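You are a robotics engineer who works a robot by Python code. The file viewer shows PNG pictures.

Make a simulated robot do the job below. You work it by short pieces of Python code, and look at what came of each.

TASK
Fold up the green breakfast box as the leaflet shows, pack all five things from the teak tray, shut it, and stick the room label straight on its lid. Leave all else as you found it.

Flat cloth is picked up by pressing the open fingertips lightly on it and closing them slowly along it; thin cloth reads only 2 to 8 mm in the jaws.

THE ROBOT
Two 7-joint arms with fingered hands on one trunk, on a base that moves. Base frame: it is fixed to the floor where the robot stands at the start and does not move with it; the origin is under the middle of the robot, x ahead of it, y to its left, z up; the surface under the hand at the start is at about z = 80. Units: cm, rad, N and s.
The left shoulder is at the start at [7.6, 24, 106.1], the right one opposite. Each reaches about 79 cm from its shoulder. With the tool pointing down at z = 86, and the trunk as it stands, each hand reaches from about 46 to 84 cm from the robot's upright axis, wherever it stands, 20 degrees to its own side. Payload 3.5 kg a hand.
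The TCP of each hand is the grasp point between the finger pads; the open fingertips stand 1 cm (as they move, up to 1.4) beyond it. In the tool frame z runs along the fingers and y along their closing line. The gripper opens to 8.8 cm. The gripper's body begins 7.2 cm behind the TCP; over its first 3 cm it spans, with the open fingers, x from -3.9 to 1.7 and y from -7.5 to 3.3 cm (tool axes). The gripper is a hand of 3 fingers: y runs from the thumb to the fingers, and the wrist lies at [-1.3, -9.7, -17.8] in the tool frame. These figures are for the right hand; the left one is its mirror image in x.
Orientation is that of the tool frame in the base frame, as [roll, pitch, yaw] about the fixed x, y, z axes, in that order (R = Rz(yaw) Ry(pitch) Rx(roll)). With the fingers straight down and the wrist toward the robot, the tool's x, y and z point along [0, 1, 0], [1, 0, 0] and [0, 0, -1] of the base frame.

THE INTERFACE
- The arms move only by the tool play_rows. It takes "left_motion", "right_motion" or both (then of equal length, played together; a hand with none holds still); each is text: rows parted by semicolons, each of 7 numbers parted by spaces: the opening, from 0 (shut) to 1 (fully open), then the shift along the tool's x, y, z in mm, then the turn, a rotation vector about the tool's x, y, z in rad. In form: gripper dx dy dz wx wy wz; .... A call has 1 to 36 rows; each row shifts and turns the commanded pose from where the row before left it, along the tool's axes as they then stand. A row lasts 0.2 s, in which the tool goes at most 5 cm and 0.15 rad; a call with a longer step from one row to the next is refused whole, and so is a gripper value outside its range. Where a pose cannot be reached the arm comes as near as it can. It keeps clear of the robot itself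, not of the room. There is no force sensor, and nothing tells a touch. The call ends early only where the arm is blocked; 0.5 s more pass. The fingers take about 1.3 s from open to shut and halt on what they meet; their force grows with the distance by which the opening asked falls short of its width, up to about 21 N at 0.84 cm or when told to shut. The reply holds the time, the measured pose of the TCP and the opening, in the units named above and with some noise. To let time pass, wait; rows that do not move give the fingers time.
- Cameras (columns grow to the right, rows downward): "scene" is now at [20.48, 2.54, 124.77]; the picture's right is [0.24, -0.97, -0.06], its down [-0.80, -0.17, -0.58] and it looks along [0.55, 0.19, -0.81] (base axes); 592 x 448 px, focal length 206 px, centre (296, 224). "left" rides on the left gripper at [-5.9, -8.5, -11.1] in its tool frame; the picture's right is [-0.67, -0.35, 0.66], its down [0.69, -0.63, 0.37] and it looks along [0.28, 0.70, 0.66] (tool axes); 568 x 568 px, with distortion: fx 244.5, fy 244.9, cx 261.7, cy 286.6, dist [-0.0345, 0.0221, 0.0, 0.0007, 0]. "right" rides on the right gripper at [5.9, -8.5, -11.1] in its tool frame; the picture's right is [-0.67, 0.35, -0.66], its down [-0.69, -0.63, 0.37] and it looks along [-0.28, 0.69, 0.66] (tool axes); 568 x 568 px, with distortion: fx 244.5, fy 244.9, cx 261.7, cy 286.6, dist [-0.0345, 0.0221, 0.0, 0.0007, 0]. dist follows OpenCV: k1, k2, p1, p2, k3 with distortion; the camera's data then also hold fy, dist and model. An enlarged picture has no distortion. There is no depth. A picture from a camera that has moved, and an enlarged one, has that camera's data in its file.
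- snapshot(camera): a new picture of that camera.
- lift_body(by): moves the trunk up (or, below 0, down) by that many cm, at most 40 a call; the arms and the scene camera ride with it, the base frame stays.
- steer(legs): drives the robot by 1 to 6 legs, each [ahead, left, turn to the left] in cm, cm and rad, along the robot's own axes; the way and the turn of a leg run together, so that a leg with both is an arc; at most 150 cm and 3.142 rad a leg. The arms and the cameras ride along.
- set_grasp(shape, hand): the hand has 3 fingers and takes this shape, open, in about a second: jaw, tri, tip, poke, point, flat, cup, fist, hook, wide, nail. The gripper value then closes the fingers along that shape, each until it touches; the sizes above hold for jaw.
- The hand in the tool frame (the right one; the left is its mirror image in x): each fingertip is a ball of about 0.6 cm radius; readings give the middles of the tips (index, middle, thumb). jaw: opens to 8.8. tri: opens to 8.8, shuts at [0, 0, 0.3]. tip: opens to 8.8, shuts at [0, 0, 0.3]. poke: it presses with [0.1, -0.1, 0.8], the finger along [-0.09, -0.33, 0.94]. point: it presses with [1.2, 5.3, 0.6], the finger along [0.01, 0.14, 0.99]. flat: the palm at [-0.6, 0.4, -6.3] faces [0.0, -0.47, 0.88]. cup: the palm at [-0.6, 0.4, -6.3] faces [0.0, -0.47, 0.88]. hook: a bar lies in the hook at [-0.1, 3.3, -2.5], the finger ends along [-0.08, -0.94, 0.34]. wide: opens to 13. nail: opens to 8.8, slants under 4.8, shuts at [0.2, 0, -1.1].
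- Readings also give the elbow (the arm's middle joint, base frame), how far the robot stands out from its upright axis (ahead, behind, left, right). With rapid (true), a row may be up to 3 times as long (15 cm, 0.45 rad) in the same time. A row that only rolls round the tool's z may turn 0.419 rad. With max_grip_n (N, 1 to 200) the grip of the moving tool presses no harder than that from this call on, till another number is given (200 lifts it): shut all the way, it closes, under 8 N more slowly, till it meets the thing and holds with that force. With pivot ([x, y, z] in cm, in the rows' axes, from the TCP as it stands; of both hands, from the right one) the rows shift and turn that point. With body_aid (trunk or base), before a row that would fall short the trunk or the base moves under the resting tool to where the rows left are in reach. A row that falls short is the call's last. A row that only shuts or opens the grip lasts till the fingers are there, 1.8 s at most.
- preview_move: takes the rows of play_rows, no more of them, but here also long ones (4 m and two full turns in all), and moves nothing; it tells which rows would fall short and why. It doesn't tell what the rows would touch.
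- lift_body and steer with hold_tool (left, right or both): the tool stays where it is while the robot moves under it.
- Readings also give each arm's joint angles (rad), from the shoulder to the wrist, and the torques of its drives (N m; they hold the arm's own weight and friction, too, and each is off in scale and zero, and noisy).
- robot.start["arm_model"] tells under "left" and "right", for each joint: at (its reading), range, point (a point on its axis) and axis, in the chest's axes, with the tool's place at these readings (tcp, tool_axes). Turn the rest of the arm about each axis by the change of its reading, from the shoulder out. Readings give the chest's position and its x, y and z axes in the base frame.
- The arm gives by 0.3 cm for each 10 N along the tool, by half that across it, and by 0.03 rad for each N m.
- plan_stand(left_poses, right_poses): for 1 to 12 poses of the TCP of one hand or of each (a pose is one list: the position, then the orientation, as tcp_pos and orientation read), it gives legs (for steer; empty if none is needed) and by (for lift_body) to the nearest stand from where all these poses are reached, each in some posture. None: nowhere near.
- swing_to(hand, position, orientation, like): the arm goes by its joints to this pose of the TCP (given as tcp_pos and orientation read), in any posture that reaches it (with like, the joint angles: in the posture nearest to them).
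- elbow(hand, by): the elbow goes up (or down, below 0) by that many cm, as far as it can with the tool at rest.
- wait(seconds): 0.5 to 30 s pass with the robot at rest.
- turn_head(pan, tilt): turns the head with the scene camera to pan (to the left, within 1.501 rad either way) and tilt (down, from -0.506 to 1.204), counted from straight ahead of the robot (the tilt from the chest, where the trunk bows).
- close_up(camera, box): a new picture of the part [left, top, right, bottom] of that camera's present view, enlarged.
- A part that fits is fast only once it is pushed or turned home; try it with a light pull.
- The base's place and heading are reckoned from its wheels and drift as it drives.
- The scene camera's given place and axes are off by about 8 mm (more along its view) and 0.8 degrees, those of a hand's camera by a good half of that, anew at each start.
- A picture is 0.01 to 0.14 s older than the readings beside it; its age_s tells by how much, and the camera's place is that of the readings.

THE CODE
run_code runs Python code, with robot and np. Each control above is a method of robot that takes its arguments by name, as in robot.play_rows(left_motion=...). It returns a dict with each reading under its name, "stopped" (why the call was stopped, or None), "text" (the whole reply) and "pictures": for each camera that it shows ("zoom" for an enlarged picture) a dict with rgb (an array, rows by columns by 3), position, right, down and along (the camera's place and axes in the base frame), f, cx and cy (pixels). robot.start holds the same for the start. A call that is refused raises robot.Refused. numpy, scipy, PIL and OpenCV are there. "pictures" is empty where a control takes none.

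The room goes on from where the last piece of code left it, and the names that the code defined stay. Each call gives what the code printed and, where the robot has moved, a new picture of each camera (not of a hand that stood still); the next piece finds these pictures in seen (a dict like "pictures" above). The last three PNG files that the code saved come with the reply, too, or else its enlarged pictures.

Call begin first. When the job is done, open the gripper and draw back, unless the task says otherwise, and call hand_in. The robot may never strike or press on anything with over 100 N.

Request:
begin()

```text
The code runs in /workdir/runs/start0.
clock: 0.0
left_tcp_pos: [39.49, 41.41, 100.58]
left_orientation: [-3.14, -0.001, 1.571]
left_gripper_width: 8.74
left_shape: jaw
left_fingertips: [[-0.48, 4.84, 0.19], [0.91, 5.05, 0.29], [0.08, -4.98, 0.11]]
left_joint angles: [-0.297, 1.482, 1.03, 2.222, 2.047, -1.726, 1.052]
left_joint torques: [2.6, 8.68, 4.99, -1.51, -0.22, 0.17, 0.02]
left_elbow: [6.42, 54.36, 105.88]
right_tcp_pos: [40.41, 1.78, 101.66]
right_orientation: [-3.14, 0.002, 1.57]
right_gripper_width: 8.74
right_shape: jaw
right_fingertips: [[0.55, 4.86, 0.24], [-0.87, 4.99, 0.29], [0.01, -5.01, 0.1]]
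right_joint angles: [2.293, 0.752, -1.381, 2.161, -2.292, 1.906, -1.836]
right_joint torques: [10.68, 3.46, 4.16, -2.69, -0.4, -0.01, 0.01]
right_elbow: [35.91, -27.37, 124.1]
trunk travel left (down, up): [-15.0, 30.5]
robot x, y, heading: [0.09, -0.14, 0.003]
stands out: [46.9, 23.4, 60.8, 33.4]
chest position: [4.62, 0.06, 106.67]
chest axes: [[0.9696, -0.0004, -0.2447], [0.0, 1.0, -0.0016], [0.2447, 0.0015, 0.9696]]
head pan, tilt: [0.255, 0.707]
at 0 s; pictures: scene, right, left
```

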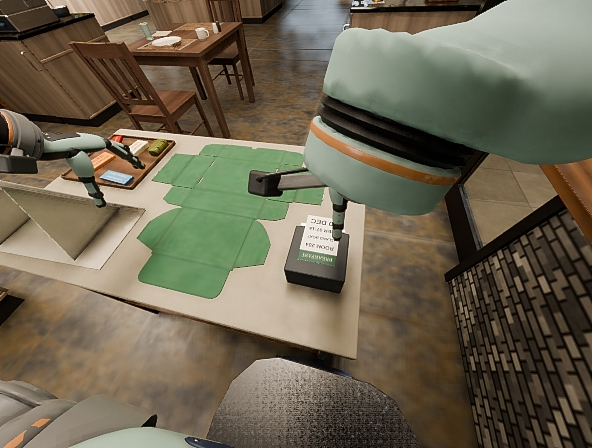

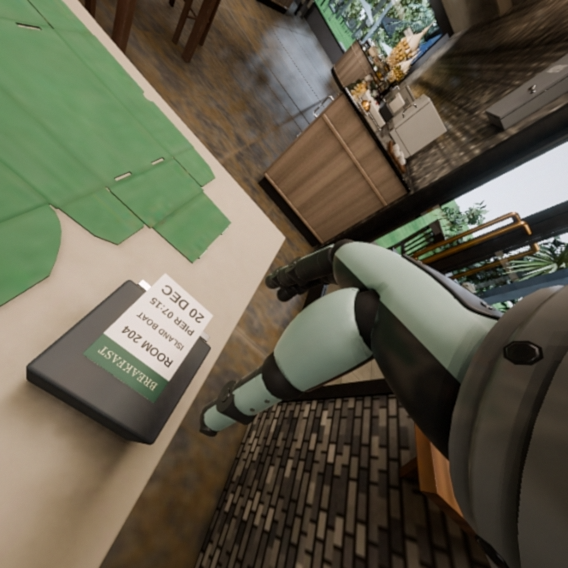

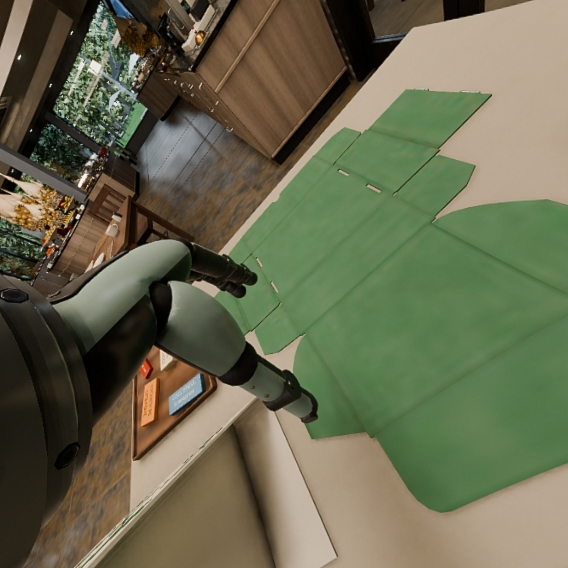

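```python
import numpy as np, json
print({k:(v if k not in('pictures','text') else None) for k,v in robot.start.items()})
for c,p in robot.start['pictures'].items():
    print(c,{k:v for k,v in p.items() if k!='rgb'})
r=robot.close_up(camera='scene',box=[0,120,200,290])
r=robot.close_up(camera='scene',box=[120,120,370,310])
```

```text
{'stopped': None, 'text': None, 'clock': 0.0, 'left_tcp_pos': [39.49, 41.41, 100.58], 'left_orientation': [-3.14, -0.001, 1.571], 'left_gripper_width': 8.74, 'left_shape': 'jaw', 'left_fingertips': [[-0.48, 4.84, 0.19], [0.91, 5.05, 0.29], [0.08, -4.98, 0.11]], 'left_joint angles': [-0.297, 1.482, 1.03, 2.222, 2.047, -1.726, 1.052], 'left_joint torques': [2.6, 8.68, 4.99, -1.51, -0.22, 0.17, 0.02], 'left_elbow': [6.42, 54.36, 105.88], 'right_tcp_pos': [40.41, 1.78, 101.66], 'right_orientation': [-3.14, 0.002, 1.57], 'right_gripper_width': 8.74, 'right_shape': 'jaw', 'right_fingertips': [[0.55, 4.86, 0.24], [-0.87, 4.99, 0.29], [0.01, -5.01, 0.1]], 'right_joint angles': [2.293, 0.752, -1.381, 2.161, -2.292, 1.906, -1.836], 'right_joint torques': [10.68, 3.46, 4.16, -2.69, -0.4, -0.01, 0.01], 'right_elbow': [35.91, -27.37, 124.1], 'trunk travel left (down, up)': [-15.0, 30.5], 'robot x, y, heading': [0.09, -0.14, 0.003], 'stands out': [46.9, 23.4, 60.8, 33.4], 'chest position': [4.62, 0.06, 106.67], 'chest axes': [[0.9696, -0.0004, -0.2447], [0.0, 1.0, -0.0016], [0.2447, 0.0015, 0.9696]], 'head pan, tilt': [0.255, 0.707], 'pictures': None, 'arm_model': {'left': {'at': [-0.29601, 1.48126, 1.02974, 2.22163, 2.04692, -1.72631, 1.05296], 'range': [[-1.15192, 2.96706], [-0.40143, 2.56563], [-2.56563, 2.56563], [0.03491, 2.51327], [-2.86234, 2.86234], [-2.86234, 2.86234], [-3.00197, 3.00197]], 'point': [[3.65, 17.13, 0.09], [3.07, 23.85, 0.18], [2.07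, 32.8, -0.48], [1.81, 54.07, -0.04], [8.69, 52.03, 6.33], [21.16, 42.38, 17.69], [25.45, 42.39, 14.25]], 'axis': [[0.0012, -0.9549, -0.297], [0.9573, 0.087, -0.2757], [0.111, -0.9912, 0.0725], [0.683, 0.0231, -0.7301], [-0.6416, 0.4967, -0.5845], [-0.8607, -0.4284, -0.2751], [-0.7802, -0.0018, 0.6255]], 'slides': [False, False, False, False, False, False, False], 'tcp': [34.94, 41.15, 2.85], 'tool_axes': [[-0.0005, 1.0, 0.0024], [0.9691, -0.0001, 0.2466], [0.2466, 0.0024, -0.9691]]}, 'right': {'at': [2.29284, 0.75171, -1.38038, 2.16159, -2.29144, 1.9059, -1.83539], 'range': [[-1.15192, 2.96706], [-0.40143, 2.56563], [-2.56563, 2.56563], [0.03491, 2.51327], [-2.86234, 2.86234], [-2.86234, 2.86234], [-3.00197, 3.00197]], 'point': [[3.67, -17.47, 0.04], [5.15, -23.23, 3.19], [11.24, -25.42, 9.5], [25.99, -27.73, 24.66], [25.98, -18.15, 24.13], [21.85, 0.13, 18.94], [26.14, 0.14, 15.5]], 'axis': [[-0.0005, -0.9558, 0.2941], [0.6632, -0.2204, -0.7153], [0.6732, -0.2421, 0.6987], [-0.7131, 0.0377, 0.7001], [-0.2123, 0.9401, -0.2668], [-0.1334, 0.2282, -0.9644], [0.7798, 0.0022, -0.626]], 'slides': [False, False, False, False, False, False, False], 'tcp': [35.62, 1.44, 4.09], 'tool_axes': [[-0.0012, 1.0, 0.002], [0.9693, 0.0007, 0.2461], [0.246, 0.0022, -0.9693]]}}}
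scene {'position': array([ 20.48,   2.54, 124.77]), 'right': array([ 0.2449, -0.9677, -0.0603]), 'down': array([-0.7958, -0.1651, -0.5826]), 'along': array([ 0.5538,  0.1907, -0.8105]), 'f': 206.1, 'cx': 296.0, 'cy': 224.0, 'age_s': 0.029}
right {'position': array([ 31.97,   7.65, 112.85]), 'right': array([ 0.3501, -0.6687,  0.656 ]), 'down': array([-0.6298, -0.6864, -0.3637]), 'along': array([ 0.6934, -0.2857, -0.6614]), 'f': 244.5, 'cx': 261.7, 'cy': 286.6, 'fy': 244.9, 'dist': array([-0.0345,  0.0221,  0.    ,  0.0007,  0.    ]), 'model': 'radial', 'age_s': 0.042}
left {'position': array([ 31.12,  35.65, 111.57]), 'right': array([-0.3494, -0.6702, -0.6547]), 'down': array([-0.629 ,  0.6856, -0.3663]), 'along': array([ 0.6945,  0.2839, -0.6612]), 'f': 244.5, 'cx': 261.7, 'cy': 286.6, 'fy': 244.9, 'dist': array([-0.0345,  0.0221,  0.    ,  0.0007,  0.    ]), 'model': 'radial', 'age_s': 0.035}
at 0 s; pictures: 002_zoom.png, 003_zoom.png
```

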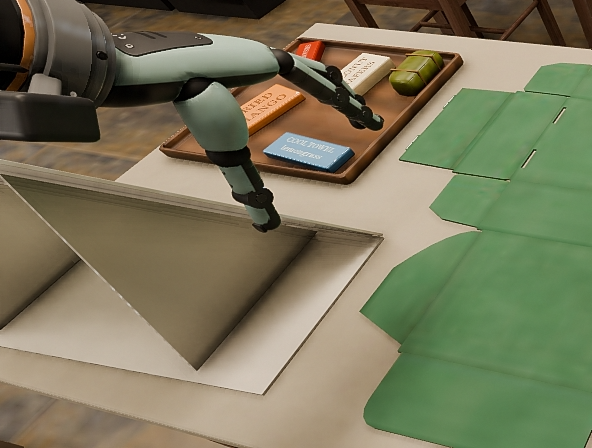

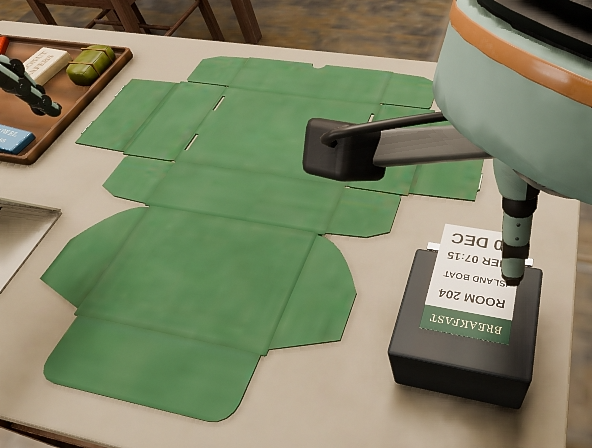

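```python
import numpy as np, cv2
from PIL import Image
from scipy.spatial.transform import Rotation as Rot
np.set_printoptions(precision=2,suppress=True,linewidth=160)
def ray(p,u,v):
    if p.get('dist') is not None and len(np.atleast_1d(p.get('dist')))>1:
        K=np.array([[p['f'],0,p['cx']],[0,p.get('fy',p['f']),p['cy']],[0,0,1.]])
        x,y=cv2.undistortPoints(np.array([[[u,v]]],float),K,np.array(p['dist'],float))[0,0]
    else:
        x,y=(u-p['cx'])/p['f'],(v-p['cy'])/p.get('fy',p['f'])
    d=np.array(p['right'])*x+np.array(p['down'])*y+np.array(p['along'])
    return d/np.linalg.norm(d)
def hit(p,u,v,z=80.):
    d=ray(p,u,v);o=np.array(p['position'],float)
    return o+d*(z-o[2])/d[2]
def proj(p,X):
    X=np.atleast_2d(np.array(X,float))-np.array(p['position'])
    x=X@p['right'];y=X@p['down'];z=X@p['along']
    x=x/z;y=y/z
    if p.get('dist') is not None and len(np.atleast_1d(p.get('dist')))>1:
        k1,k2,p1,p2,k3=p['dist'];r2=x*x+y*y
        s=1+k1*r2+k2*r2**2+k3*r2**3
        x,y=x*s+2*p1*x*y+p2*(r2+2*x*x),y*s+p1*(r2+2*y*y)+2*p2*x*y
    return np.stack([x*p['f']+p['cx'],y*p.get('fy',p['f'])+p['cy']],-1)
def tri(obs):
    A=np.zeros((3,3));b=np.zeros(3)
    for p,u,v in obs:
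        d=ray(p,u,v);M=np.eye(3)-np.outer(d,d);A+=M;b+=M@np.array(p['position'])
    X=np.linalg.solve(A,b)
    return X,[float(np.linalg.norm(np.cross(X-p['position'],ray(p,u,v)))) for p,u,v in obs]
def save(p,name,scale=1):
    im=Image.fromarray(np.asarray(p['rgb'] if isinstance(p,dict) else p).astype(np.uint8))
    if scale!=1: im=im.resize((int(im.width*scale),int(im.height*scale)),Image.LANCZOS)
    im.save(name)
S0=robot.start['pictures']['scene']
for uv in [(357,358),(0,264),(118,129),(365,160),(138,279),(214,298),(205,145)]:
    print(uv,hit(S0,*uv))
ims=[]
for pan,tilt in [(1.1,0.6),(-1.0,0.6)]:
    r=robot.turn_head(pan=pan,tilt=tilt)
    print(r['pictures'].keys())
    p=robot.snapshot(camera='scene')['pictures']['scene']
    save(p,f'look{pan}.png',1.5)
r=robot.turn_head(pan=0.3,tilt=0.3)
```

```text
(357, 358) [24.52 -4.99 80.  ]
(0, 264) [23.03 85.37 80.  ]
(118, 129) [ 85.29 103.3   80.  ]
(365, 160) [81.31 -3.11 80.  ]
(138, 279) [27.96 45.79 80.  ]
(214, 298) [28.15 25.76 80.  ]
(205, 145) [80.44 56.95 80.  ]
dict_keys([])
dict_keys([])
at 6 s; pictures: scene, look1.1.png, look-1.0.png
```

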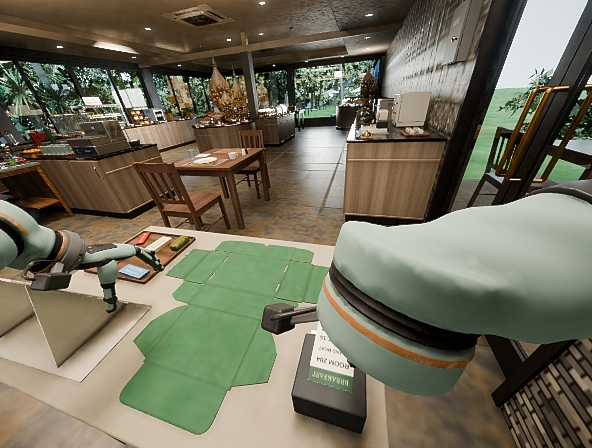

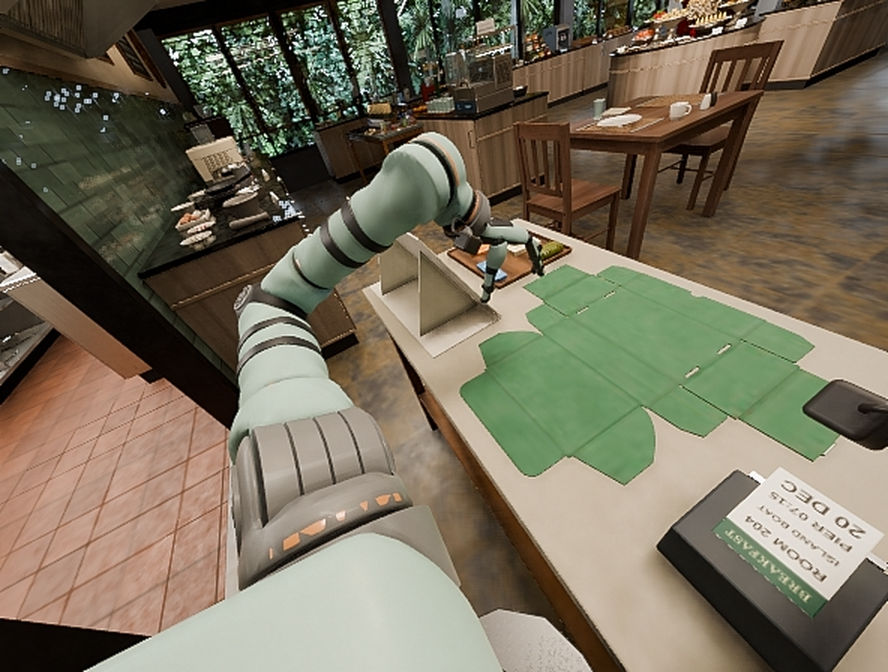

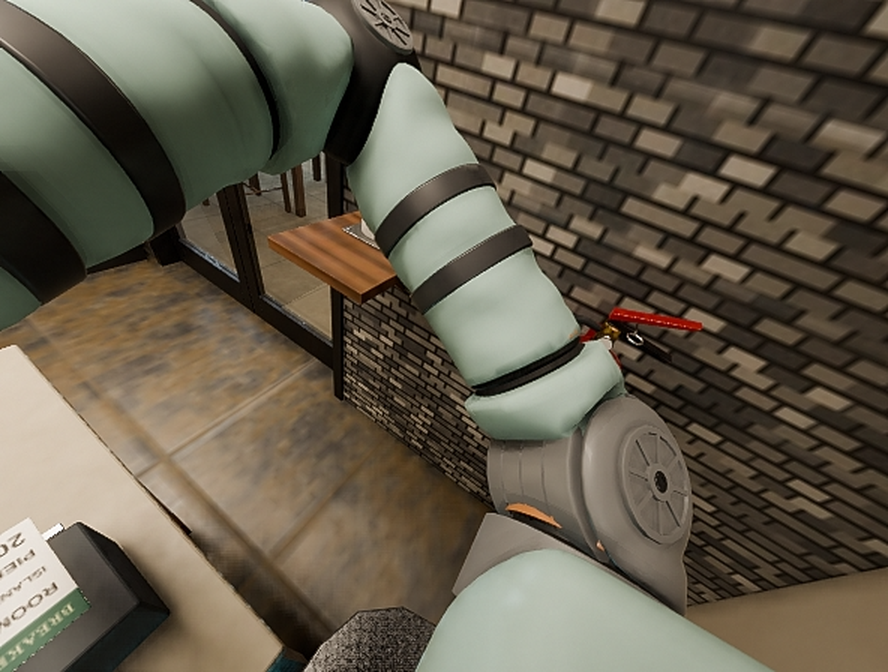

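```python
from scipy.optimize import least_squares
AM=robot.start['arm_model']
ST=dict(robot.start)
def upd(r):
    for k,v in r.items():
        if k not in('pictures','text'): ST[k]=v
    return r
def rotm(ax,a):
    ax=np.asarray(ax,float);ax=ax/np.linalg.norm(ax)
    K=np.array([[0,-ax[2],ax[1]],[ax[2],0,-ax[0]],[-ax[1],ax[0],0]])
    return np.eye(3)+np.sin(a)*K+(1-np.cos(a))*K@K
def orth(M):
    U,_,Vt=np.linalg.svd(M);return U@Vt
def chest():
    return np.array(ST['chest position'],float),orth(np.array(ST['chest axes'],float).T)
def fk(h,q,ch=None,full=False):
    m=AM[h];R=np.eye(3);t=np.zeros(3);pts=[];axs=[]
    for i in range(7):
        p=np.array(m['point'][i]);Ri=rotm(m['axis'][i],q[i]-m['at'][i])
        pts.append(R@p+t);axs.append(R@np.array(m['axis'][i]))
        t=R@(p-Ri@p)+t;R=R@Ri
    cp,cR=ch if ch is not None else chest()
    P=cR@(R@np.array(m['tcp'])+t)+cp
    Rt=cR@R@orth(np.array(m['tool_axes']).T)
    if full: return P,Rt,np.array([cR@p+cp for p in pts]),np.array([cR@a for a in axs])
    return P,Rt
def ik(h,P,R,q0=None,ch=None,margin=0.08,iters=80):
    rg=np.array(AM[h]['range']);lo=rg[:,0]+margin;hi=rg[:,1]-margin
    q=np.clip(np.array(q0 if q0 is not None else ST[h+'_joint angles'],float),lo,hi)
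    for it in range(iters):
        p,r,pts,axs=fk(h,q,ch,True)
        e=np.r_[P-p,20*Rot.from_matrix(R@r.T).as_rotvec()]
        if np.linalg.norm(e)<0.02: break
        J=np.vstack([np.cross(axs,p-pts).T,20*axs.T])
        act=np.ones(7,bool)
        for _ in range(3):
            Ja=J*act
            dq=Ja.T@np.linalg.solve(Ja@Ja.T+4*np.eye(6),e)
            bad=((q<=lo+1e-6)&(dq<0))|((q>=hi-1e-6)&(dq>0))
            if not bad.any(): break
            act&=~bad
        dq*=min(1,0.3/max(1e-9,np.abs(dq).max()))
        q=np.clip(q+dq,lo,hi)
    return q,np.linalg.norm(e)
def eul(R): return Rot.from_matrix(R).as_euler('xyz').tolist()
def RofE(e): return Rot.from_euler('xyz',e).as_matrix()
def pose(h): return np.array(ST[h+'_tcp_pos'],float),RofE(ST[h+'_orientation'])
for h in('left','right'):
    print(fk(h,ST[h+'_joint angles'],full=True)[:3],pose(h))
CAM={'left':(np.array([-5.9,-8.5,-11.1]),orth(np.array([[-0.67,-0.35,0.66],[0.69,-0.63,0.37],[0.28,0.70,0.66]]).T)),
     'right':(np.array([5.9,-8.5,-11.1]),orth(np.array([[-0.67,0.35,-0.66],[-0.69,-0.63,0.37],[-0.28,0.69,0.66]]).T))}
def campose(h,C,target,roll):
    a=np.array(target,float)-C;a/=np.linalg.norm(a)
    r=np.cross(a,[0,0,1.]);r/=np.linalg.norm(r);d=np.cross(a,r)
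    Rc=rotm(a,roll)@np.array([r,d,a]).T
    R=Rc@CAM[h][1].T
    return np.array(C)-R@CAM[h][0],R
r=upd(robot.turn_head(pan=0.8,tilt=0.7))
p=robot.snapshot(camera='scene')['pictures']['scene'];S1=p
save(p,'a.png',2)
for C in [(62,55,112),(58,60,115),(65,50,108),(55,55,120)]:
  for roll in np.arange(-3,3.2,0.5):
    P,R=campose('left',np.array(C,float),(40,66,90),roll)
    q,e=ik('left',P,R)
    if e<0.5: print(C,roll,P,R[:,2],q,e)
```

```text
(array([ 39.19,  41.19, 100.81]), array([[ 0.,  1.,  0.],
       [ 1., -0.,  0.],
       [ 0.,  0., -1.]]), array([[  8.18,  17.19, 105.84],
       [  7.64,  23.91, 106.06],
       [  6.51,  32.86, 105.65],
       [  6.37,  54.13, 106.13],
       [ 14.6 ,  52.09, 110.62],
       [ 29.47,  42.44, 118.57],
       [ 32.79,  42.44, 114.19]])) (array([ 39.49,  41.41, 100.58]), array([[-0.,  1., -0.],
       [ 1.,  0.,  0.],
       [ 0., -0., -1.]]))
(array([ 40.19,   1.48, 101.92]), array([[-0.,  1.,  0.],
       [ 1.,  0.,  0.],
       [ 0.,  0., -1.]]), array([[  8.19, -17.41, 105.84],
       [ 10.39, -23.17, 108.54],
       [ 17.84, -25.35, 113.17],
       [ 35.85, -27.65, 124.27],
       [ 35.72, -18.07, 123.74],
       [ 30.47,   0.21, 119.69],
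       [ 33.79,   0.21, 115.31]])) (array([ 40.41,   1.78, 101.66]), array([[ 0.,  1., -0.],
       [ 1., -0., -0.],
       [-0., -0., -1.]]))
(58, 60, 115) 1.0 [ 50.16  60.31 102.01] [ 0.2  -0.02 -0.98] [-0.89  2.49  0.74  0.72  2.67 -2.16  2.92] 0.07060221976193139
(58, 60, 115) 1.5 [ 49.    60.05 102.78] [ 0.04 -0.35 -0.94] [-1.02  2.49  0.93  0.48  2.78 -2.31  2.4 ] 0.45506715818688853
(55, 55, 120) 1.0 [ 48.64  56.95 106.36] [ 0.26 -0.14 -0.96] [-0.68  2.23  0.98  1.13  2.46 -2.26  2.92] 0.0027315193462227987
(55, 55, 120) 1.5 [ 47.4   57.1  107.03] [-0.   -0.4  -0.92] [-0.73  2.3   0.94  0.86  2.66 -2.3   2.3 ] 0.009229119262632354
at 7 s; pictures: scene, a.png
```

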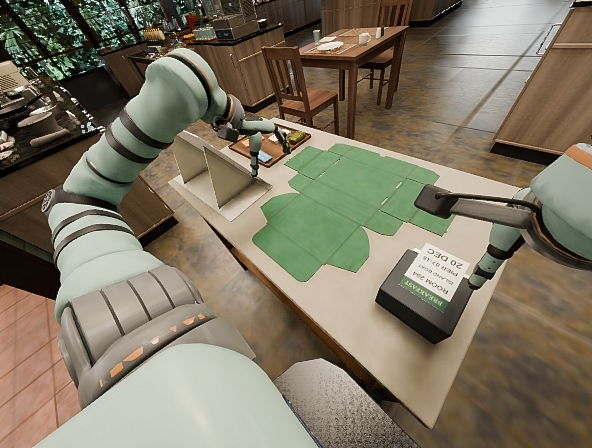

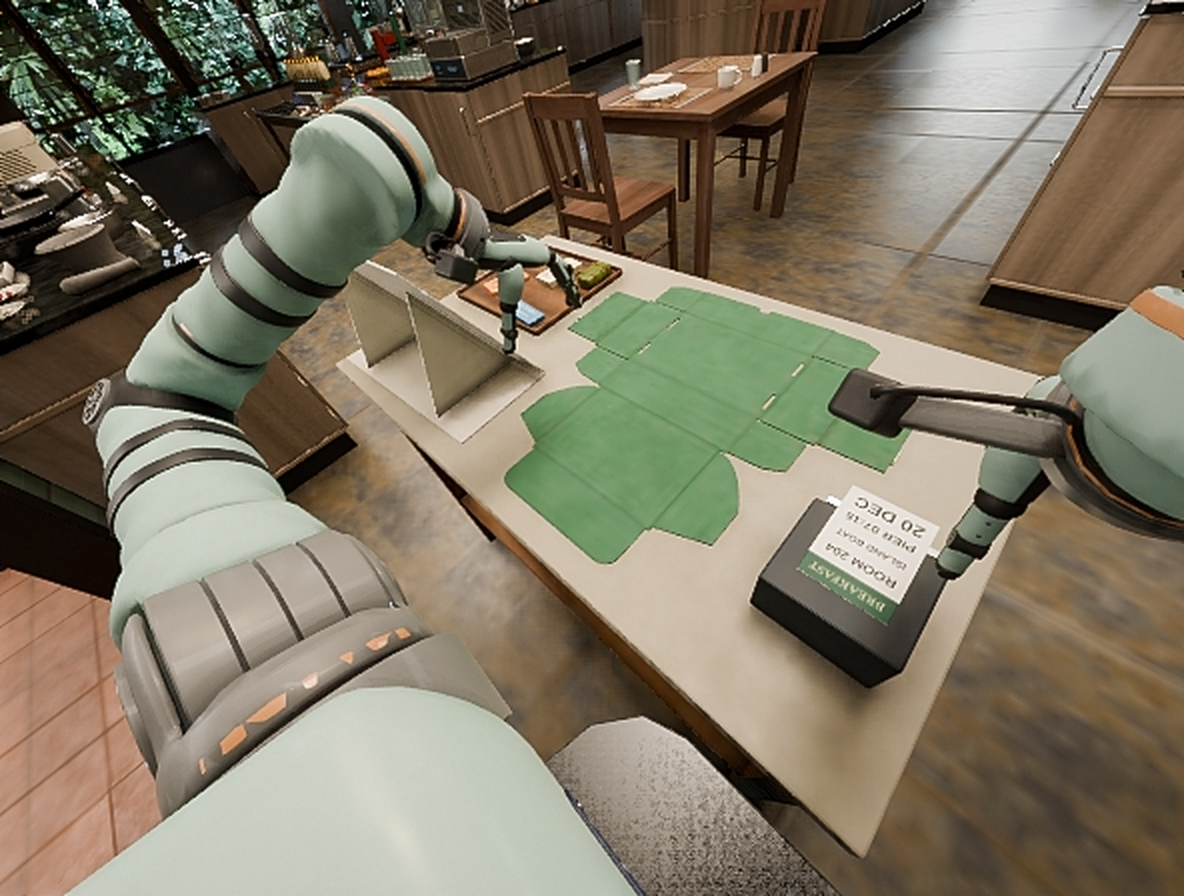

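```python
L0=robot.start['pictures']['left'];R0=robot.start['pictures']['right']
print('table far right corner',tri([(L0,412,27),(R0,285,237),(S1,1060/2,380/2)]), tri([(L0,412,27),(R0,285,237)]))
print('rt flap corner',tri([(L0,492,94),(R0,192,262),(S1,890/2,470/2)]))
print('rt ear corner',tri([(L0,475,165),(R0,117,245),(S1,787/2,470/2)]))
print('lid left',tri([(L0,312,438),(S0,137,238),(S1,520/2,418/2)]))
for n,uv in dict(counterR1=(983,305),counterR2=(1184,350),counterL=(355,447),counterL2=(285,497),tableleg=(700,277),chairleg=(672,270),tableleg2=(776,218)).items():
    print(n,hit(S1,uv[0]/2,uv[1]/2,0))
for n,uv in dict(wall1=(449,283),wall2=(465,420),door=(440,195)).items():
    print(n,hit(S0,uv[0],uv[1],0))
for uv in [(335,362),(550,236),(862,857)]: print(hit(S1,uv[0]/2,uv[1]/2,80))
upd(robot.turn_head(pan=1.5,tilt=0.45))
S2=robot.snapshot(camera='scene')['pictures']['scene'];save(S2,'a.png',2)
upd(robot.turn_head(pan=-0.6,tilt=0.6))
S3=robot.snapshot(camera='scene')['pictures']['scene'];save(S3,'b.png',2)
```

```text
table far right corner (array([82.64, -3.09, 81.54]), [0.423420218937085, 1.7147801941672036, 1.3852799657826997]) (array([86.94, -5.9 , 78.91]), [0.14260332427111588, 0.14260332427109235])
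rt flap corner (array([58.7 ,  7.27, 80.1 ]), [0.16626086966582268, 0.6718296563407791, 0.6798053507274215])
rt ear corner (array([51.98, 16.19, 80.  ]), [0.1450010872045138, 0.8509261474135236, 0.7891023932479949])
lid left (array([37.4 , 53.08, 80.77]), [0.6396866386912815, 0.12603255195550214, 0.6920876697241105])
counterR1 [238.83  15.47   0.  ]
counterR2 [238.9  -43.26   0.  ]
counterL [ 10.5  189.16   0.  ]
counterL2 [-23.67 188.06   0.  ]
tableleg [204.1  136.65   0.  ]
chairleg [203.31 155.73   0.  ]
tableleg2 [283.31 136.16   0.  ]
wall1 [ 82.47 -67.65  -0.  ]
wall2 [ 20.29 -64.51   0.  ]
door [155.97 -72.29   0.  ]
[ 22.93 102.11  80.  ]
[ 85.02 101.25  80.  ]
[24.1  -4.28 80.  ]
at 11 s; pictures: scene, a.png, b.png
```

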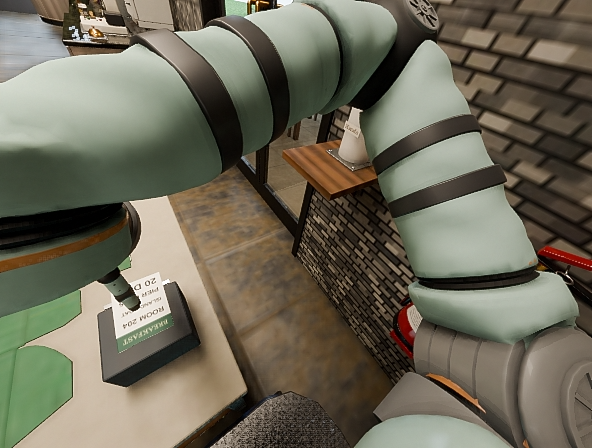

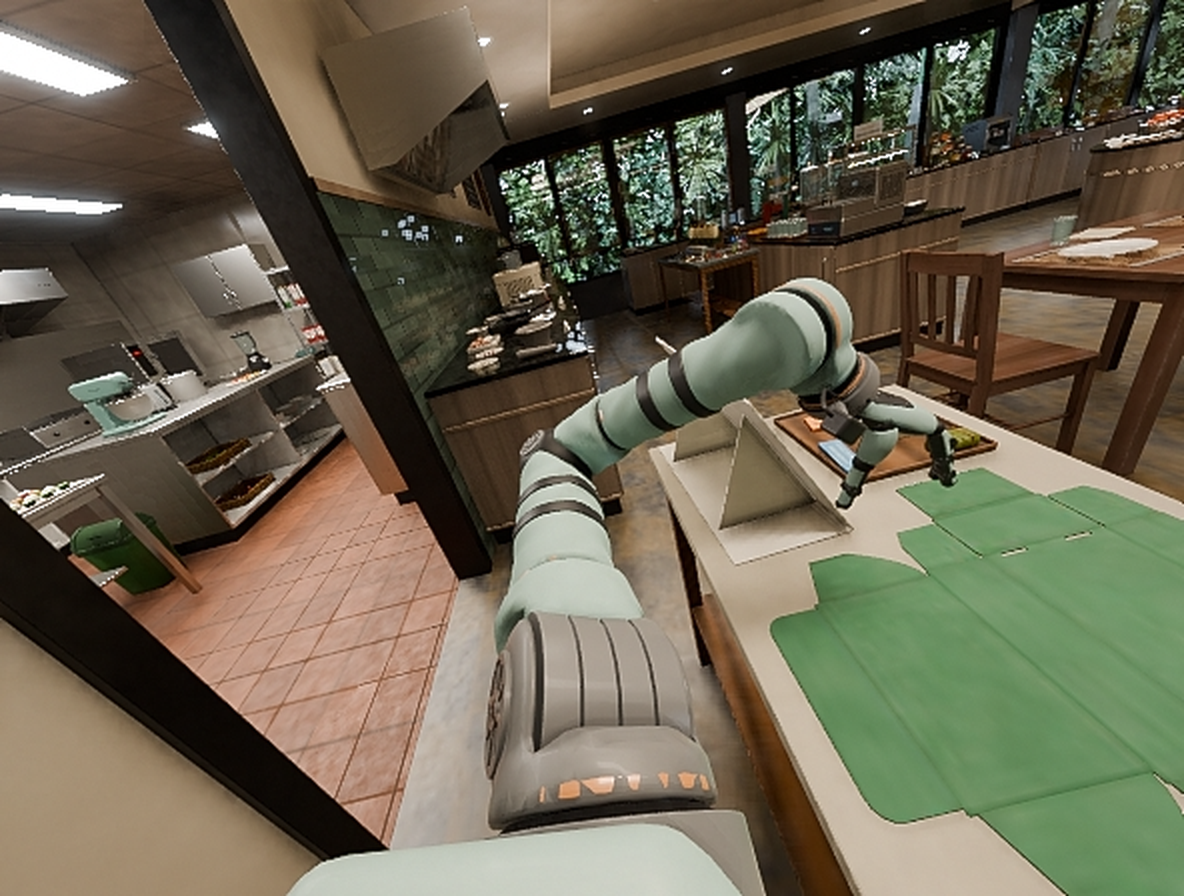

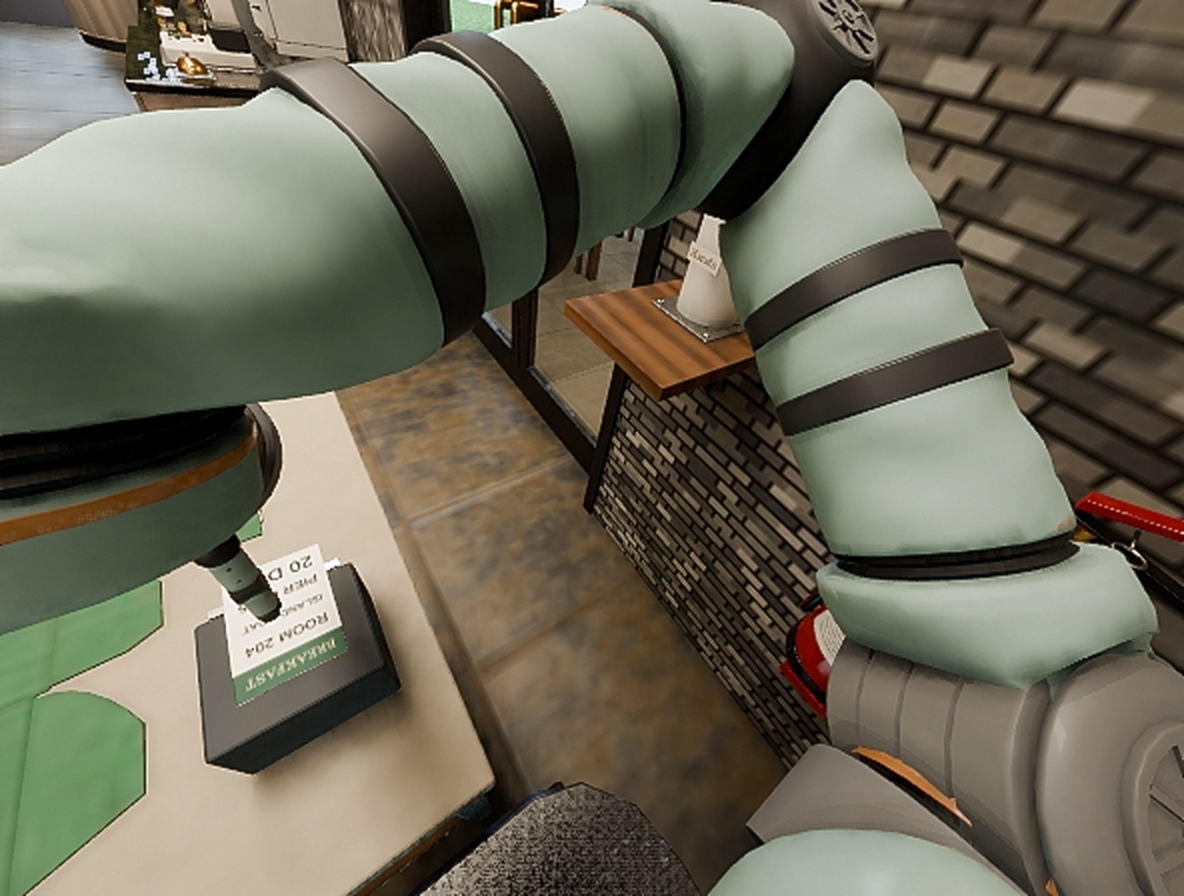

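```python
from PIL import ImageDraw
def topview(p,x0,x1,y0,y1,z=80.,s=12,grid=5,name=None):
    # image up = +x, image right = -y
    H=int((x1-x0)*s);W=int((y1-y0)*s)
    xs=x1-(np.arange(H)+.5)/s;ys=y1-(np.arange(W)+.5)/s
    X,Y=np.meshgrid(xs,ys,indexing='ij')
    P=np.stack([X,Y,np.full_like(X,z)],-1).reshape(-1,3)
    uv=proj(p,P).astype(np.float32)
    uv[((P-p['position'])@p['along'])<1]=-100
    uv=uv.reshape(H,W,2)
    im=cv2.remap(np.asarray(p['rgb']).astype(np.uint8),uv[...,0],uv[...,1],cv2.INTER_CUBIC)
    I=Image.fromarray(im);d=ImageDraw.Draw(I)
    if grid:
        for x in np.arange(np.ceil(x0/grid)*grid,x1,grid):
            d.text((0,(x1-x)*s-5),f'{x:g}',fill=(255,255,0))
            for y in np.arange(np.ceil(y0/grid)*grid,y1,grid):
                u,v=(y1-y)*s,(x1-x)*s;d.line([u-2,v,u+2,v],fill=(255,0,0));d.line([u,v-2,u,v+2],fill=(255,0,0))
        for y in np.arange(np.ceil(y0/grid)*grid,y1,grid): d.text(((y1-y)*s-5,0),f'{y:g}',fill=(255,255,0))
    if name: I.save(name)
    return I
upd(robot.turn_head(pan=0.7,tilt=0.7))
Z=robot.close_up(camera='scene',box=[225,115,505,300])['pictures']['zoom']
print({k:v for k,v in Z.items() if k!='rgb'})
topview(Z,20,90,-8,72,name='a.png')
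rng=np.random.default_rng(0)
for h in('left','right'):
  rg=np.array(AM[h]['range'])
  for C in [(60,50,112),(56,58,118),(62,40,110)]:
    for roll in np.arange(-3,3.2,0.5):
      P,R=campose(h,np.array(C,float),(36,68,90),roll)
      best=None
      for k in range(4):
        q,e=ik(h,P,R,q0=None if k==0 else rng.uniform(rg[:,0],rg[:,1]),margin=0.15,iters=40)
        if e<0.3:
            d=np.abs(q-ST[h+'_joint angles']).sum()
            if best is None or d<best[0]: best=(d,q)
      if best: print(h,C,roll,P,R[:,2],best[1],round(best[0],1))
```

```text
{'position': array([ 18.7 ,   6.18, 125.27]), 'right': array([ 0.62, -0.77, -0.16]), 'down': array([-0.67, -0.42, -0.62]), 'along': array([ 0.41,  0.49, -0.77]), 'f': 435.7, 'cx': 150.1, 'cy': 258.9, 'age_s': 0.042}
left (60, 50, 112) -0.5 [ 52.49  57.74 101.32] [ 0.03  0.92 -0.4 ] [ 1.29  0.45  0.58  1.   -0.47 -2.59 -2.69] 11.4
left (60, 50, 112) 0.0 [ 51.95  56.5  100.9 ] [ 0.14  0.71 -0.69] [ 1.29  0.36  0.68  1.25 -0.59 -2.44  2.85] 9.2
left (60, 50, 112) 0.5 [ 51.03  55.44 101.04] [ 0.12  0.41 -0.9 ] [ 1.59  0.18  1.18  1.35 -1.25 -1.93  2.01] 8.7
left (60, 50, 112) 1.5 [ 48.97  54.77 102.73] [-0.3  -0.18 -0.94] [ 2.33  1.37 -2.31  1.07 -2.33  2.38 -2.43] 19.2
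left (56, 58, 118) -0.5 [ 50.05  62.86 104.91] [-0.02  0.85 -0.52] [ 1.81  0.49  1.55  0.79  0.16  2.03 -1.01] 12.8
left (56, 58, 118) 0.0 [ 49.83  61.5  104.59] [ 0.18  0.64 -0.74] [ 1.58  0.45  1.07  1.1  -0.92 -2.24  2.85] 9.3
left (56, 58, 118) 0.5 [ 49.08  60.3  104.69] [ 0.26  0.32 -0.91] [ 2.22  0.44  1.99  1.22 -2.18 -1.46  2.23] 11.2
left (56, 58, 118) 1.0 [ 47.99  59.56 105.2 ] [ 0.18 -0.04 -0.98] [-0.6   2.42  0.54  0.95  2.63 -2.15  2.85] 5.8
left (56, 58, 118) 1.5 [ 46.83  59.45 106.  ] [-0.04 -0.34 -0.94] [-0.89  2.4   0.97  0.64  2.71 -2.43  2.4 ] 5.9
left (56, 58, 118) 2.0 [ 45.87  60.01 106.88] [-0.33 -0.52 -0.79] [ 1.94  0.98  1.44  0.37 -0.61 -2.71  1.54] 9.1
left (62, 40, 110) -1.0 [ 55.3   51.02 102.01] [-0.02  1.    0.01] [ 1.78  0.12  1.82  0.86 -0.37  1.93 -0.35] 13.1
left (62, 40, 110) -0.5 [ 54.98  50.04 101.04] [ 0.16  0.94 -0.31] [ 1.67 -0.07  1.48  1.2   0.13  1.68 -0.96] 12.3
left (62, 40, 110) 0.0 [ 54.18  48.96 100.58] [ 0.2   0.75 -0.63] [ 1.81 -0.15  1.62  1.41 -2.07 -1.45  2.55] 11.0
left (62, 40, 110) 0.5 [ 53.1   48.07 100.73] [ 0.1   0.48 -0.87] [ 1.27  0.21  0.57  1.46 -0.54 -2.5   2.22] 8.6
left (62, 40, 110) 1.0 [ 52.    47.56 101.46] [-0.13  0.2  -0.97] [1.4  0.22 0.71 1.4  0.56 2.54 2.85] 11.7
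left (62, 40, 110) 1.5 [ 51.14  47.57 102.58] [-0.42 -0.02 -0.91] [ 2.39  1.18 -2.42  1.21  2.65 -2.37  2.54] 10.2
left (62, 40, 110) 2.0 [ 50.75  48.1  103.84] [-0.7  -0.14 -0.7 ] [ 2.19  0.42  2.19  0.89 -0.35  1.98  2.85] 14.0
at 13 s; pictures: scene, a.png
```

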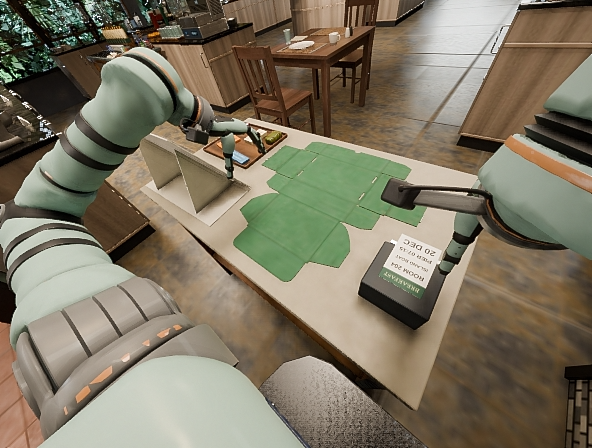

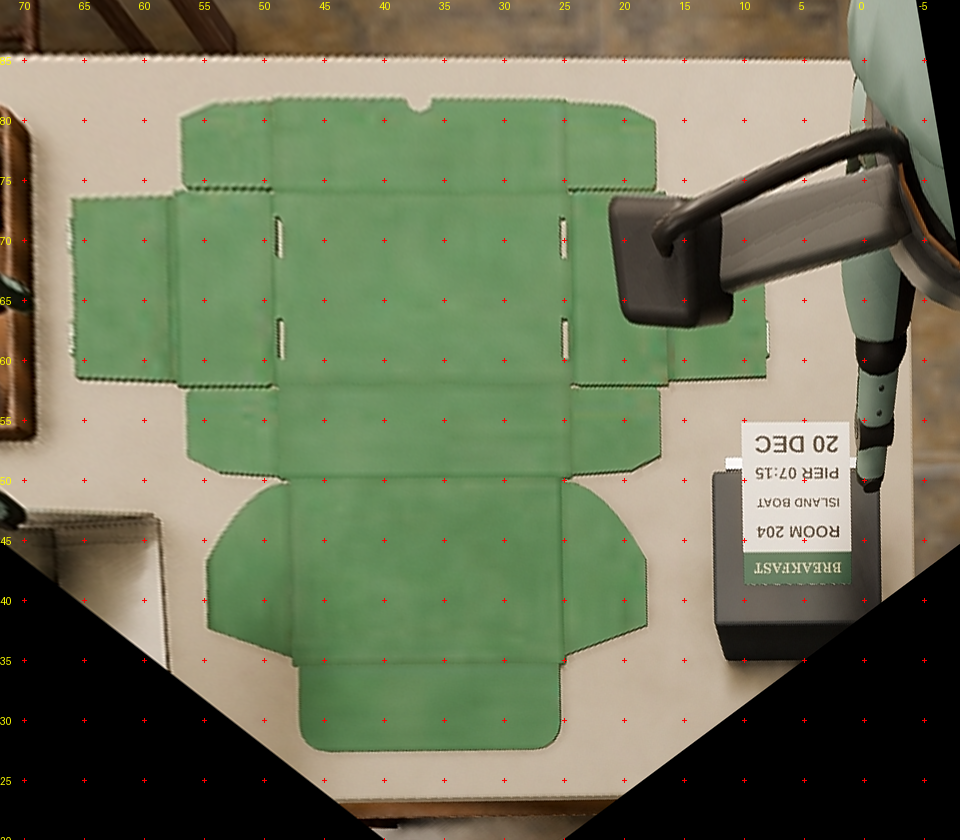

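```python
def show(r=None,hs=('left','right')):
    if r is not None and r.get('stopped'): print('STOPPED:',r['stopped'])
    for h in hs:
        P,R=pose(h)
        print(h,P,'z',R[:,2],'y',R[:,1],'w',ST[h+'_gripper_width'],'q',np.array(ST[h+'_joint angles']),'elb',ST[h+'_elbow'])
    print('clock',ST['clock'],'base',ST['robot x, y, heading'],'chest',ST['chest position'],np.array(ST['chest axes'][2]))
r=upd(robot.lift_body(by=12));show(r);print(r['text'])
for C in [(58,56,122),(60,55,120),(62,55,122)]:
  for roll in (0.5,0.75,1.0,1.25,1.5):
    P,R=campose('left',np.array(C,float),(37,70,90),roll)
    q,e=ik('left',P,R,margin=0.15)
    print(C,roll,P,R[:,2],q,round(e,2))
```

```text
left [ 39.55  41.48 112.33] z [-0.  0. -1.] y [ 1. -0. -0.] w 8.74 q [-0.29  1.66  0.7   2.1   1.93 -1.47  0.97] elb [4.32, 53.86, 122.99]
right [ 40.58   1.91 113.68] z [-0. -0. -1.] y [ 1. -0. -0.] w 8.74 q [ 2.27  0.72 -1.62  2.04 -2.13  1.56 -1.77] elb [29.11, -26.75, 140.36]
clock 15.0 base [0.09, -0.14, 0.003] chest [0.02, 0.12, 119.4] [0.09 0.   1.  ]
clock: 15.0
left_tcp_pos: [39.55, 41.48, 112.33]
left_orientation: [3.142, -0.003, 1.569]
left_gripper_width: 8.74
left_shape: jaw
left_fingertips: [[-0.48, 4.84, 0.19], [0.91, 5.05, 0.29], [0.08, -4.98, 0.11]]
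left_joint angles: [-0.291, 1.655, 0.702, 2.105, 1.927, -1.473, 0.967]
left_joint torques: [4.62, 8.58, 5.52, -1.3, -0.14, 0.15, 0.04]
left_elbow: [4.32, 53.86, 122.99]
right_tcp_pos: [40.58, 1.91, 113.68]
right_orientation: [-3.141, 0.001, 1.57]
right_gripper_width: 8.74
right_shape: jaw
right_fingertips: [[0.55, 4.86, 0.24], [-0.87, 4.99, 0.29], [0.01, -5.01, 0.1]]
right_joint angles: [2.265, 0.724, -1.623, 2.044, -2.131, 1.557, -1.77]
right_joint torques: [11.21, 4.3, 4.18, -2.64, -0.36, 0.08, -0.02]
right_elbow: [29.11, -26.75, 140.36]
trunk travel left (down, up): [-27.0, 18.5]
robot x, y, heading: [0.09, -0.14, 0.003]
stands out: [47.0, 23.0, 60.9, 33.4]
chest position: [0.02, 0.12, 119.4]
chest axes: [[0.9956, -0.0002, -0.0933], [0.0, 1.0, -0.0017], [0.0933, 0.0017, 0.9956]]
head pan, tilt: [0.7, 0.702]
(58, 56, 122) 0.5 [ 51.49  59.1  108.65] [ 0.3   0.28 -0.91] [-1.    2.42  0.64  1.08  2.3  -1.51  2.85] 7.57
(58, 56, 122) 0.75 [ 50.92  58.72 108.86] [ 0.26  0.1  -0.96] [-1.    2.42  0.7   1.12  2.28 -1.62  2.85] 4.55
(58, 56, 122) 1.0 [ 50.31  58.5  109.16] [ 0.18 -0.06 -0.98] [-1.    2.42  0.73  1.12  2.32 -1.68  2.73] 3.58
(58, 56, 122) 1.25 [ 49.71  58.44 109.53] [ 0.06 -0.21 -0.97] [-1.    2.42  0.71  1.06  2.42 -1.69  2.43] 3.64
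(58, 56, 122) 1.5 [ 49.14  58.54 109.95] [-0.07 -0.34 -0.94] [-1.    2.42  0.69  1.    2.51 -1.71  2.14] 4.19
(60, 55, 120) 0.5 [ 52.65  58.56 107.21] [ 0.24  0.32 -0.92] [-1.    2.42  0.64  1.12  2.26 -1.48  2.85] 9.2
(60, 55, 120) 0.75 [ 52.1   58.17 107.44] [ 0.2   0.15 -0.97] [-1.    2.42  0.69  1.17  2.24 -1.58  2.85] 6.42
(60, 55, 120) 1.0 [ 51.52  57.92 107.76] [ 0.12 -0.02 -0.99] [-1.    2.42  0.73  1.19  2.26 -1.66  2.77] 5.34
(60, 55, 120) 1.25 [ 50.94  57.84 108.17] [ 0.01 -0.17 -0.98] [-1.    2.42  0.72  1.12  2.35 -1.67  2.48] 5.3
(60, 55, 120) 1.5 [ 50.39  57.92 108.62] [-0.13 -0.3  -0.95] [-1.    2.42  0.7   1.06  2.44 -1.68  2.2 ] 5.75
(62, 55, 122) 0.5 [ 54.55  58.26 109.19] [ 0.23  0.33 -0.92] [-1.    2.42  0.69  1.09  2.25 -1.51  2.85] 10.36
(62, 55, 122) 0.75 [ 54.01  57.85 109.42] [ 0.19  0.15 -0.97] [-1.    2.42  0.74  1.13  2.24 -1.61  2.85] 7.71
(62, 55, 122) 1.0 [ 53.44  57.59 109.74] [ 0.12 -0.02 -0.99] [-1.    2.42  0.79  1.15  2.27 -1.7   2.81] 6.58
(62, 55, 122) 1.25 [ 52.86  57.48 110.14] [ 0.01 -0.18 -0.98] [-1.    2.42  0.78  1.09  2.35 -1.71  2.53] 6.52
(62, 55, 122) 1.5 [ 52.31  57.54 110.6 ] [-0.11 -0.31 -0.95] [-1.    2.42  0.77  1.04  2.44 -1.73  2.26] 6.94
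at 15 s; pictures: scene, right, left
```

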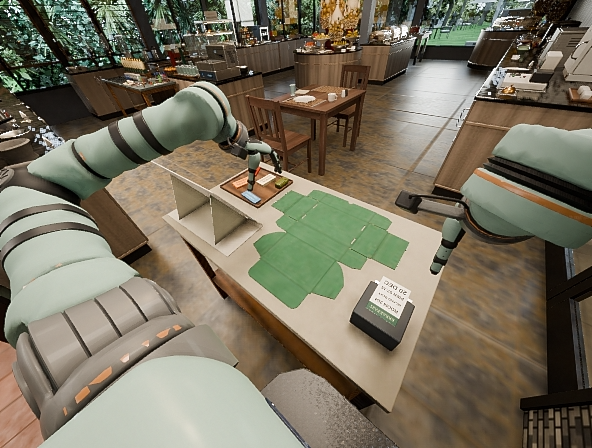

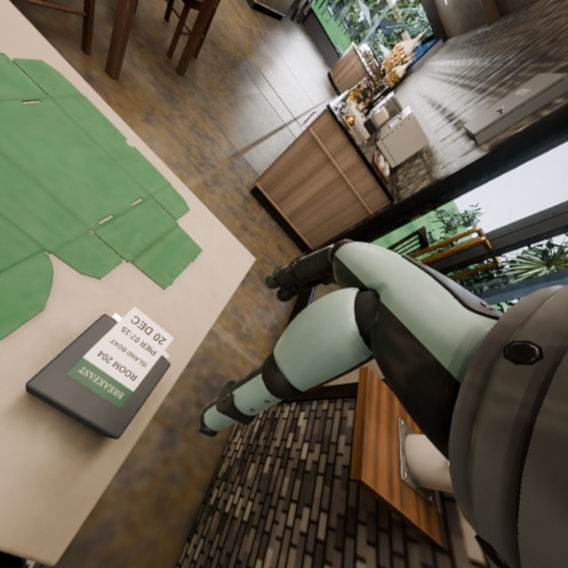

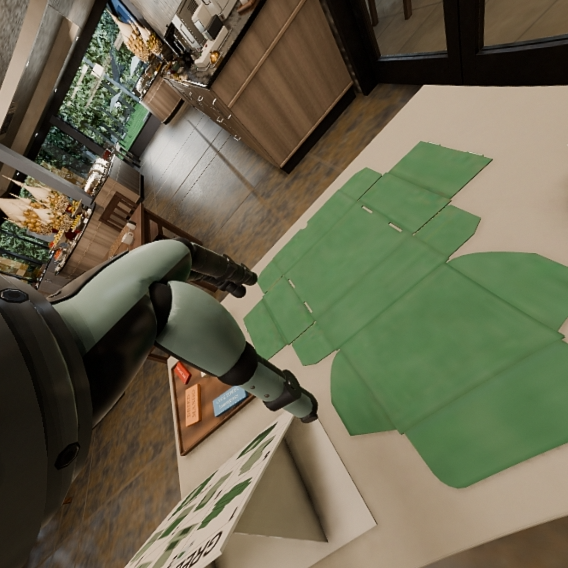

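```python
RD=np.array([[0,1,0],[1,0,0],[0,0,-1.]])
def Rz(a): return rotm([0,0,1],np.radians(a))
def Ry(a): return rotm([0,1,0],np.radians(a))
def Rx(a): return rotm([1,0,0],np.radians(a))
CMD={h:pose(h) for h in('left','right')}
GR={'left':1.,'right':1.}
def resync(h=None):
    for k in([h] if h else('left','right')): CMD[k]=pose(k)
def interp(A,B,n):
    rv=Rot.from_matrix(B[1]@A[1].T).as_rotvec()
    return [(A[0]+(B[0]-A[0])*t,Rot.from_rotvec(rv*t).as_matrix()@A[1]) for t in np.arange(1,n+1)/n]
def nsteps(A,B,v,w):
    return max(1,int(np.ceil(max(np.linalg.norm(B[0]-A[0])/v,np.linalg.norm(Rot.from_matrix(B[1]@A[1].T).as_rotvec())/w)-1e-6)))
def rowtxt(A,B,g):
    d=A[1].T@(B[0]-A[0])*10;w=Rot.from_matrix(A[1].T@B[1]).as_rotvec()
    return f'{g:.3f} {d[0]:.3f} {d[1]:.3f} {d[2]:.3f} {w[0]:.5f} {w[1]:.5f} {w[2]:.5f}'
def build(ways,v,w):
    # ways: {hand:[(P,R[,g]),...]} equal lengths
    hs=list(ways);cur={h:CMD[h] for h in hs};g={h:GR[h] for h in hs};seq={h:[] for h in hs}
    for i in range(len(ways[hs[0]])):
        tg={};g1={}
        for h in hs:
            W=ways[h][i]
            tg[h]=(np.array(W[0],float) if W[0] is not None else cur[h][0],W[1] if len(W)>1 and W[1] is not None else cur[h][1])
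            g1[h]=W[2] if len(W)>2 and W[2] is not None else g[h]
        n=max(nsteps(cur[h],tg[h],v,w) for h in hs)
        for h in hs:
            for k,S in enumerate(interp(cur[h],tg[h],n)): seq[h].append((S,g[h]+(g1[h]-g[h])*(k+1)/n))
            cur[h]=tg[h];g[h]=g1[h]
    return seq
def go(left=None,right=None,v=3.,w=0.12,quiet=False,**kw):
    ways={h:x for h,x in(('left',left),('right',right)) if x is not None}
    seq=build(ways,v,w);hs=list(ways);N=len(seq[hs[0]]);r=None
    for s in range(0,N,36):
        a={}
        for h in hs:
            A=CMD[h];rows=[]
            for B,g in seq[h][s:s+36]: rows.append(rowtxt(A,B,min(1,max(0,g))));A=B
            a[h+'_motion']='; '.join(rows)
        r=upd(robot.play_rows(**a,**kw))
        for h in hs: CMD[h],GR[h]=seq[h][s:s+36][-1]
        if r['stopped']:
            print('STOPPED:',r['stopped'])
            for h in hs: resync(h)
            break
    if not quiet:
        for h in hs:
            P,R=pose(h);print(h,'at',P,'err',P-CMD[h][0],'rot',np.round(Rot.from_matrix(R@CMD[h][1].T).as_rotvec(),3),'w',ST[h+'_gripper_width'],'q',np.array(ST[h+'_joint angles']))
    return r
def prev(left=None,right=None,v=4.5,w=0.14):
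    ways={h:x for h,x in(('left',left),('right',right)) if x is not None}
    seq=build(ways,v,w);a={}
    for h in ways:
        A=CMD[h];rows=[]
        s=seq[h]
        if len(s)>36: s=[s[int(round(i))] for i in np.linspace(0,len(s)-1,36)]
        for B,g in s: rows.append(rowtxt(A,B,g));A=B
        a[h+'_motion']='; '.join(rows)
    return robot.preview_move(**a)['text']
for P,yaw in [((55,50,110),60),((55,50,110),45),((58,45,110),70),((60,50,110),30)]:
    print(P,yaw,prev(left=[(P,Rz(yaw)@RD)]))
```

```text
(55, 50, 110) 60 every row is in reach
left fingertips at the last pose, as now bent (base frame): [[57.7, 53.9, 110.2], [56.5, 54.7, 110.1], [52.3, 45.6, 110.3]]
(55, 50, 110) 45 every row is in reach
left fingertips at the last pose, as now bent (base frame): [[58.6, 53.0, 110.2], [57.7, 54.1, 110.1], [51.3, 46.4, 110.3]]
(58, 45, 110) 70 every row is in reach
left fingertips at the last pose, as now bent (base frame): [[59.9, 49.3, 110.2], [58.7, 49.9, 110.1], [56.1, 40.2, 110.3]]
(60, 50, 110) 30 every row is in reach
left fingertips at the last pose, as now bent (base frame): [[64.3, 51.9, 110.2], [63.7, 53.2, 110.1], [55.5, 47.4, 110.3]]
at 15 s; pictures: scene
```

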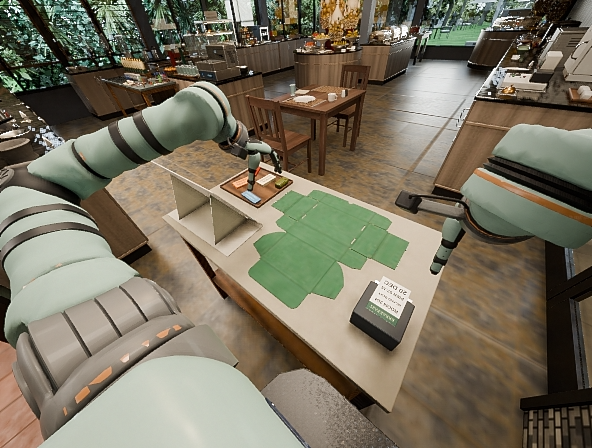

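```python
r=go(left=[((58,55,110),Rz(60)@RD)]);show(r,['left'])
```

```text
left at [ 58.    54.83 110.09] err [ 0.   -0.17  0.09] rot [-0.01  0.   -0.  ] w 8.74 q [ 1.12  1.21 -0.56  1.16  1.4  -1.96  1.7 ]
left [ 58.    54.83 110.09] z [-0.   -0.01 -1.  ] y [ 0.5   0.86 -0.01] w 8.74 q [ 1.12  1.21 -0.56  1.16  1.4  -1.96  1.7 ] elb [24.36, 47.36, 119.58]
clock 18.5 base [0.09, -0.14, 0.003] chest [0.03, 0.15, 119.89] [0.09 0.   1.  ]
at 19 s; pictures: scene, left
```

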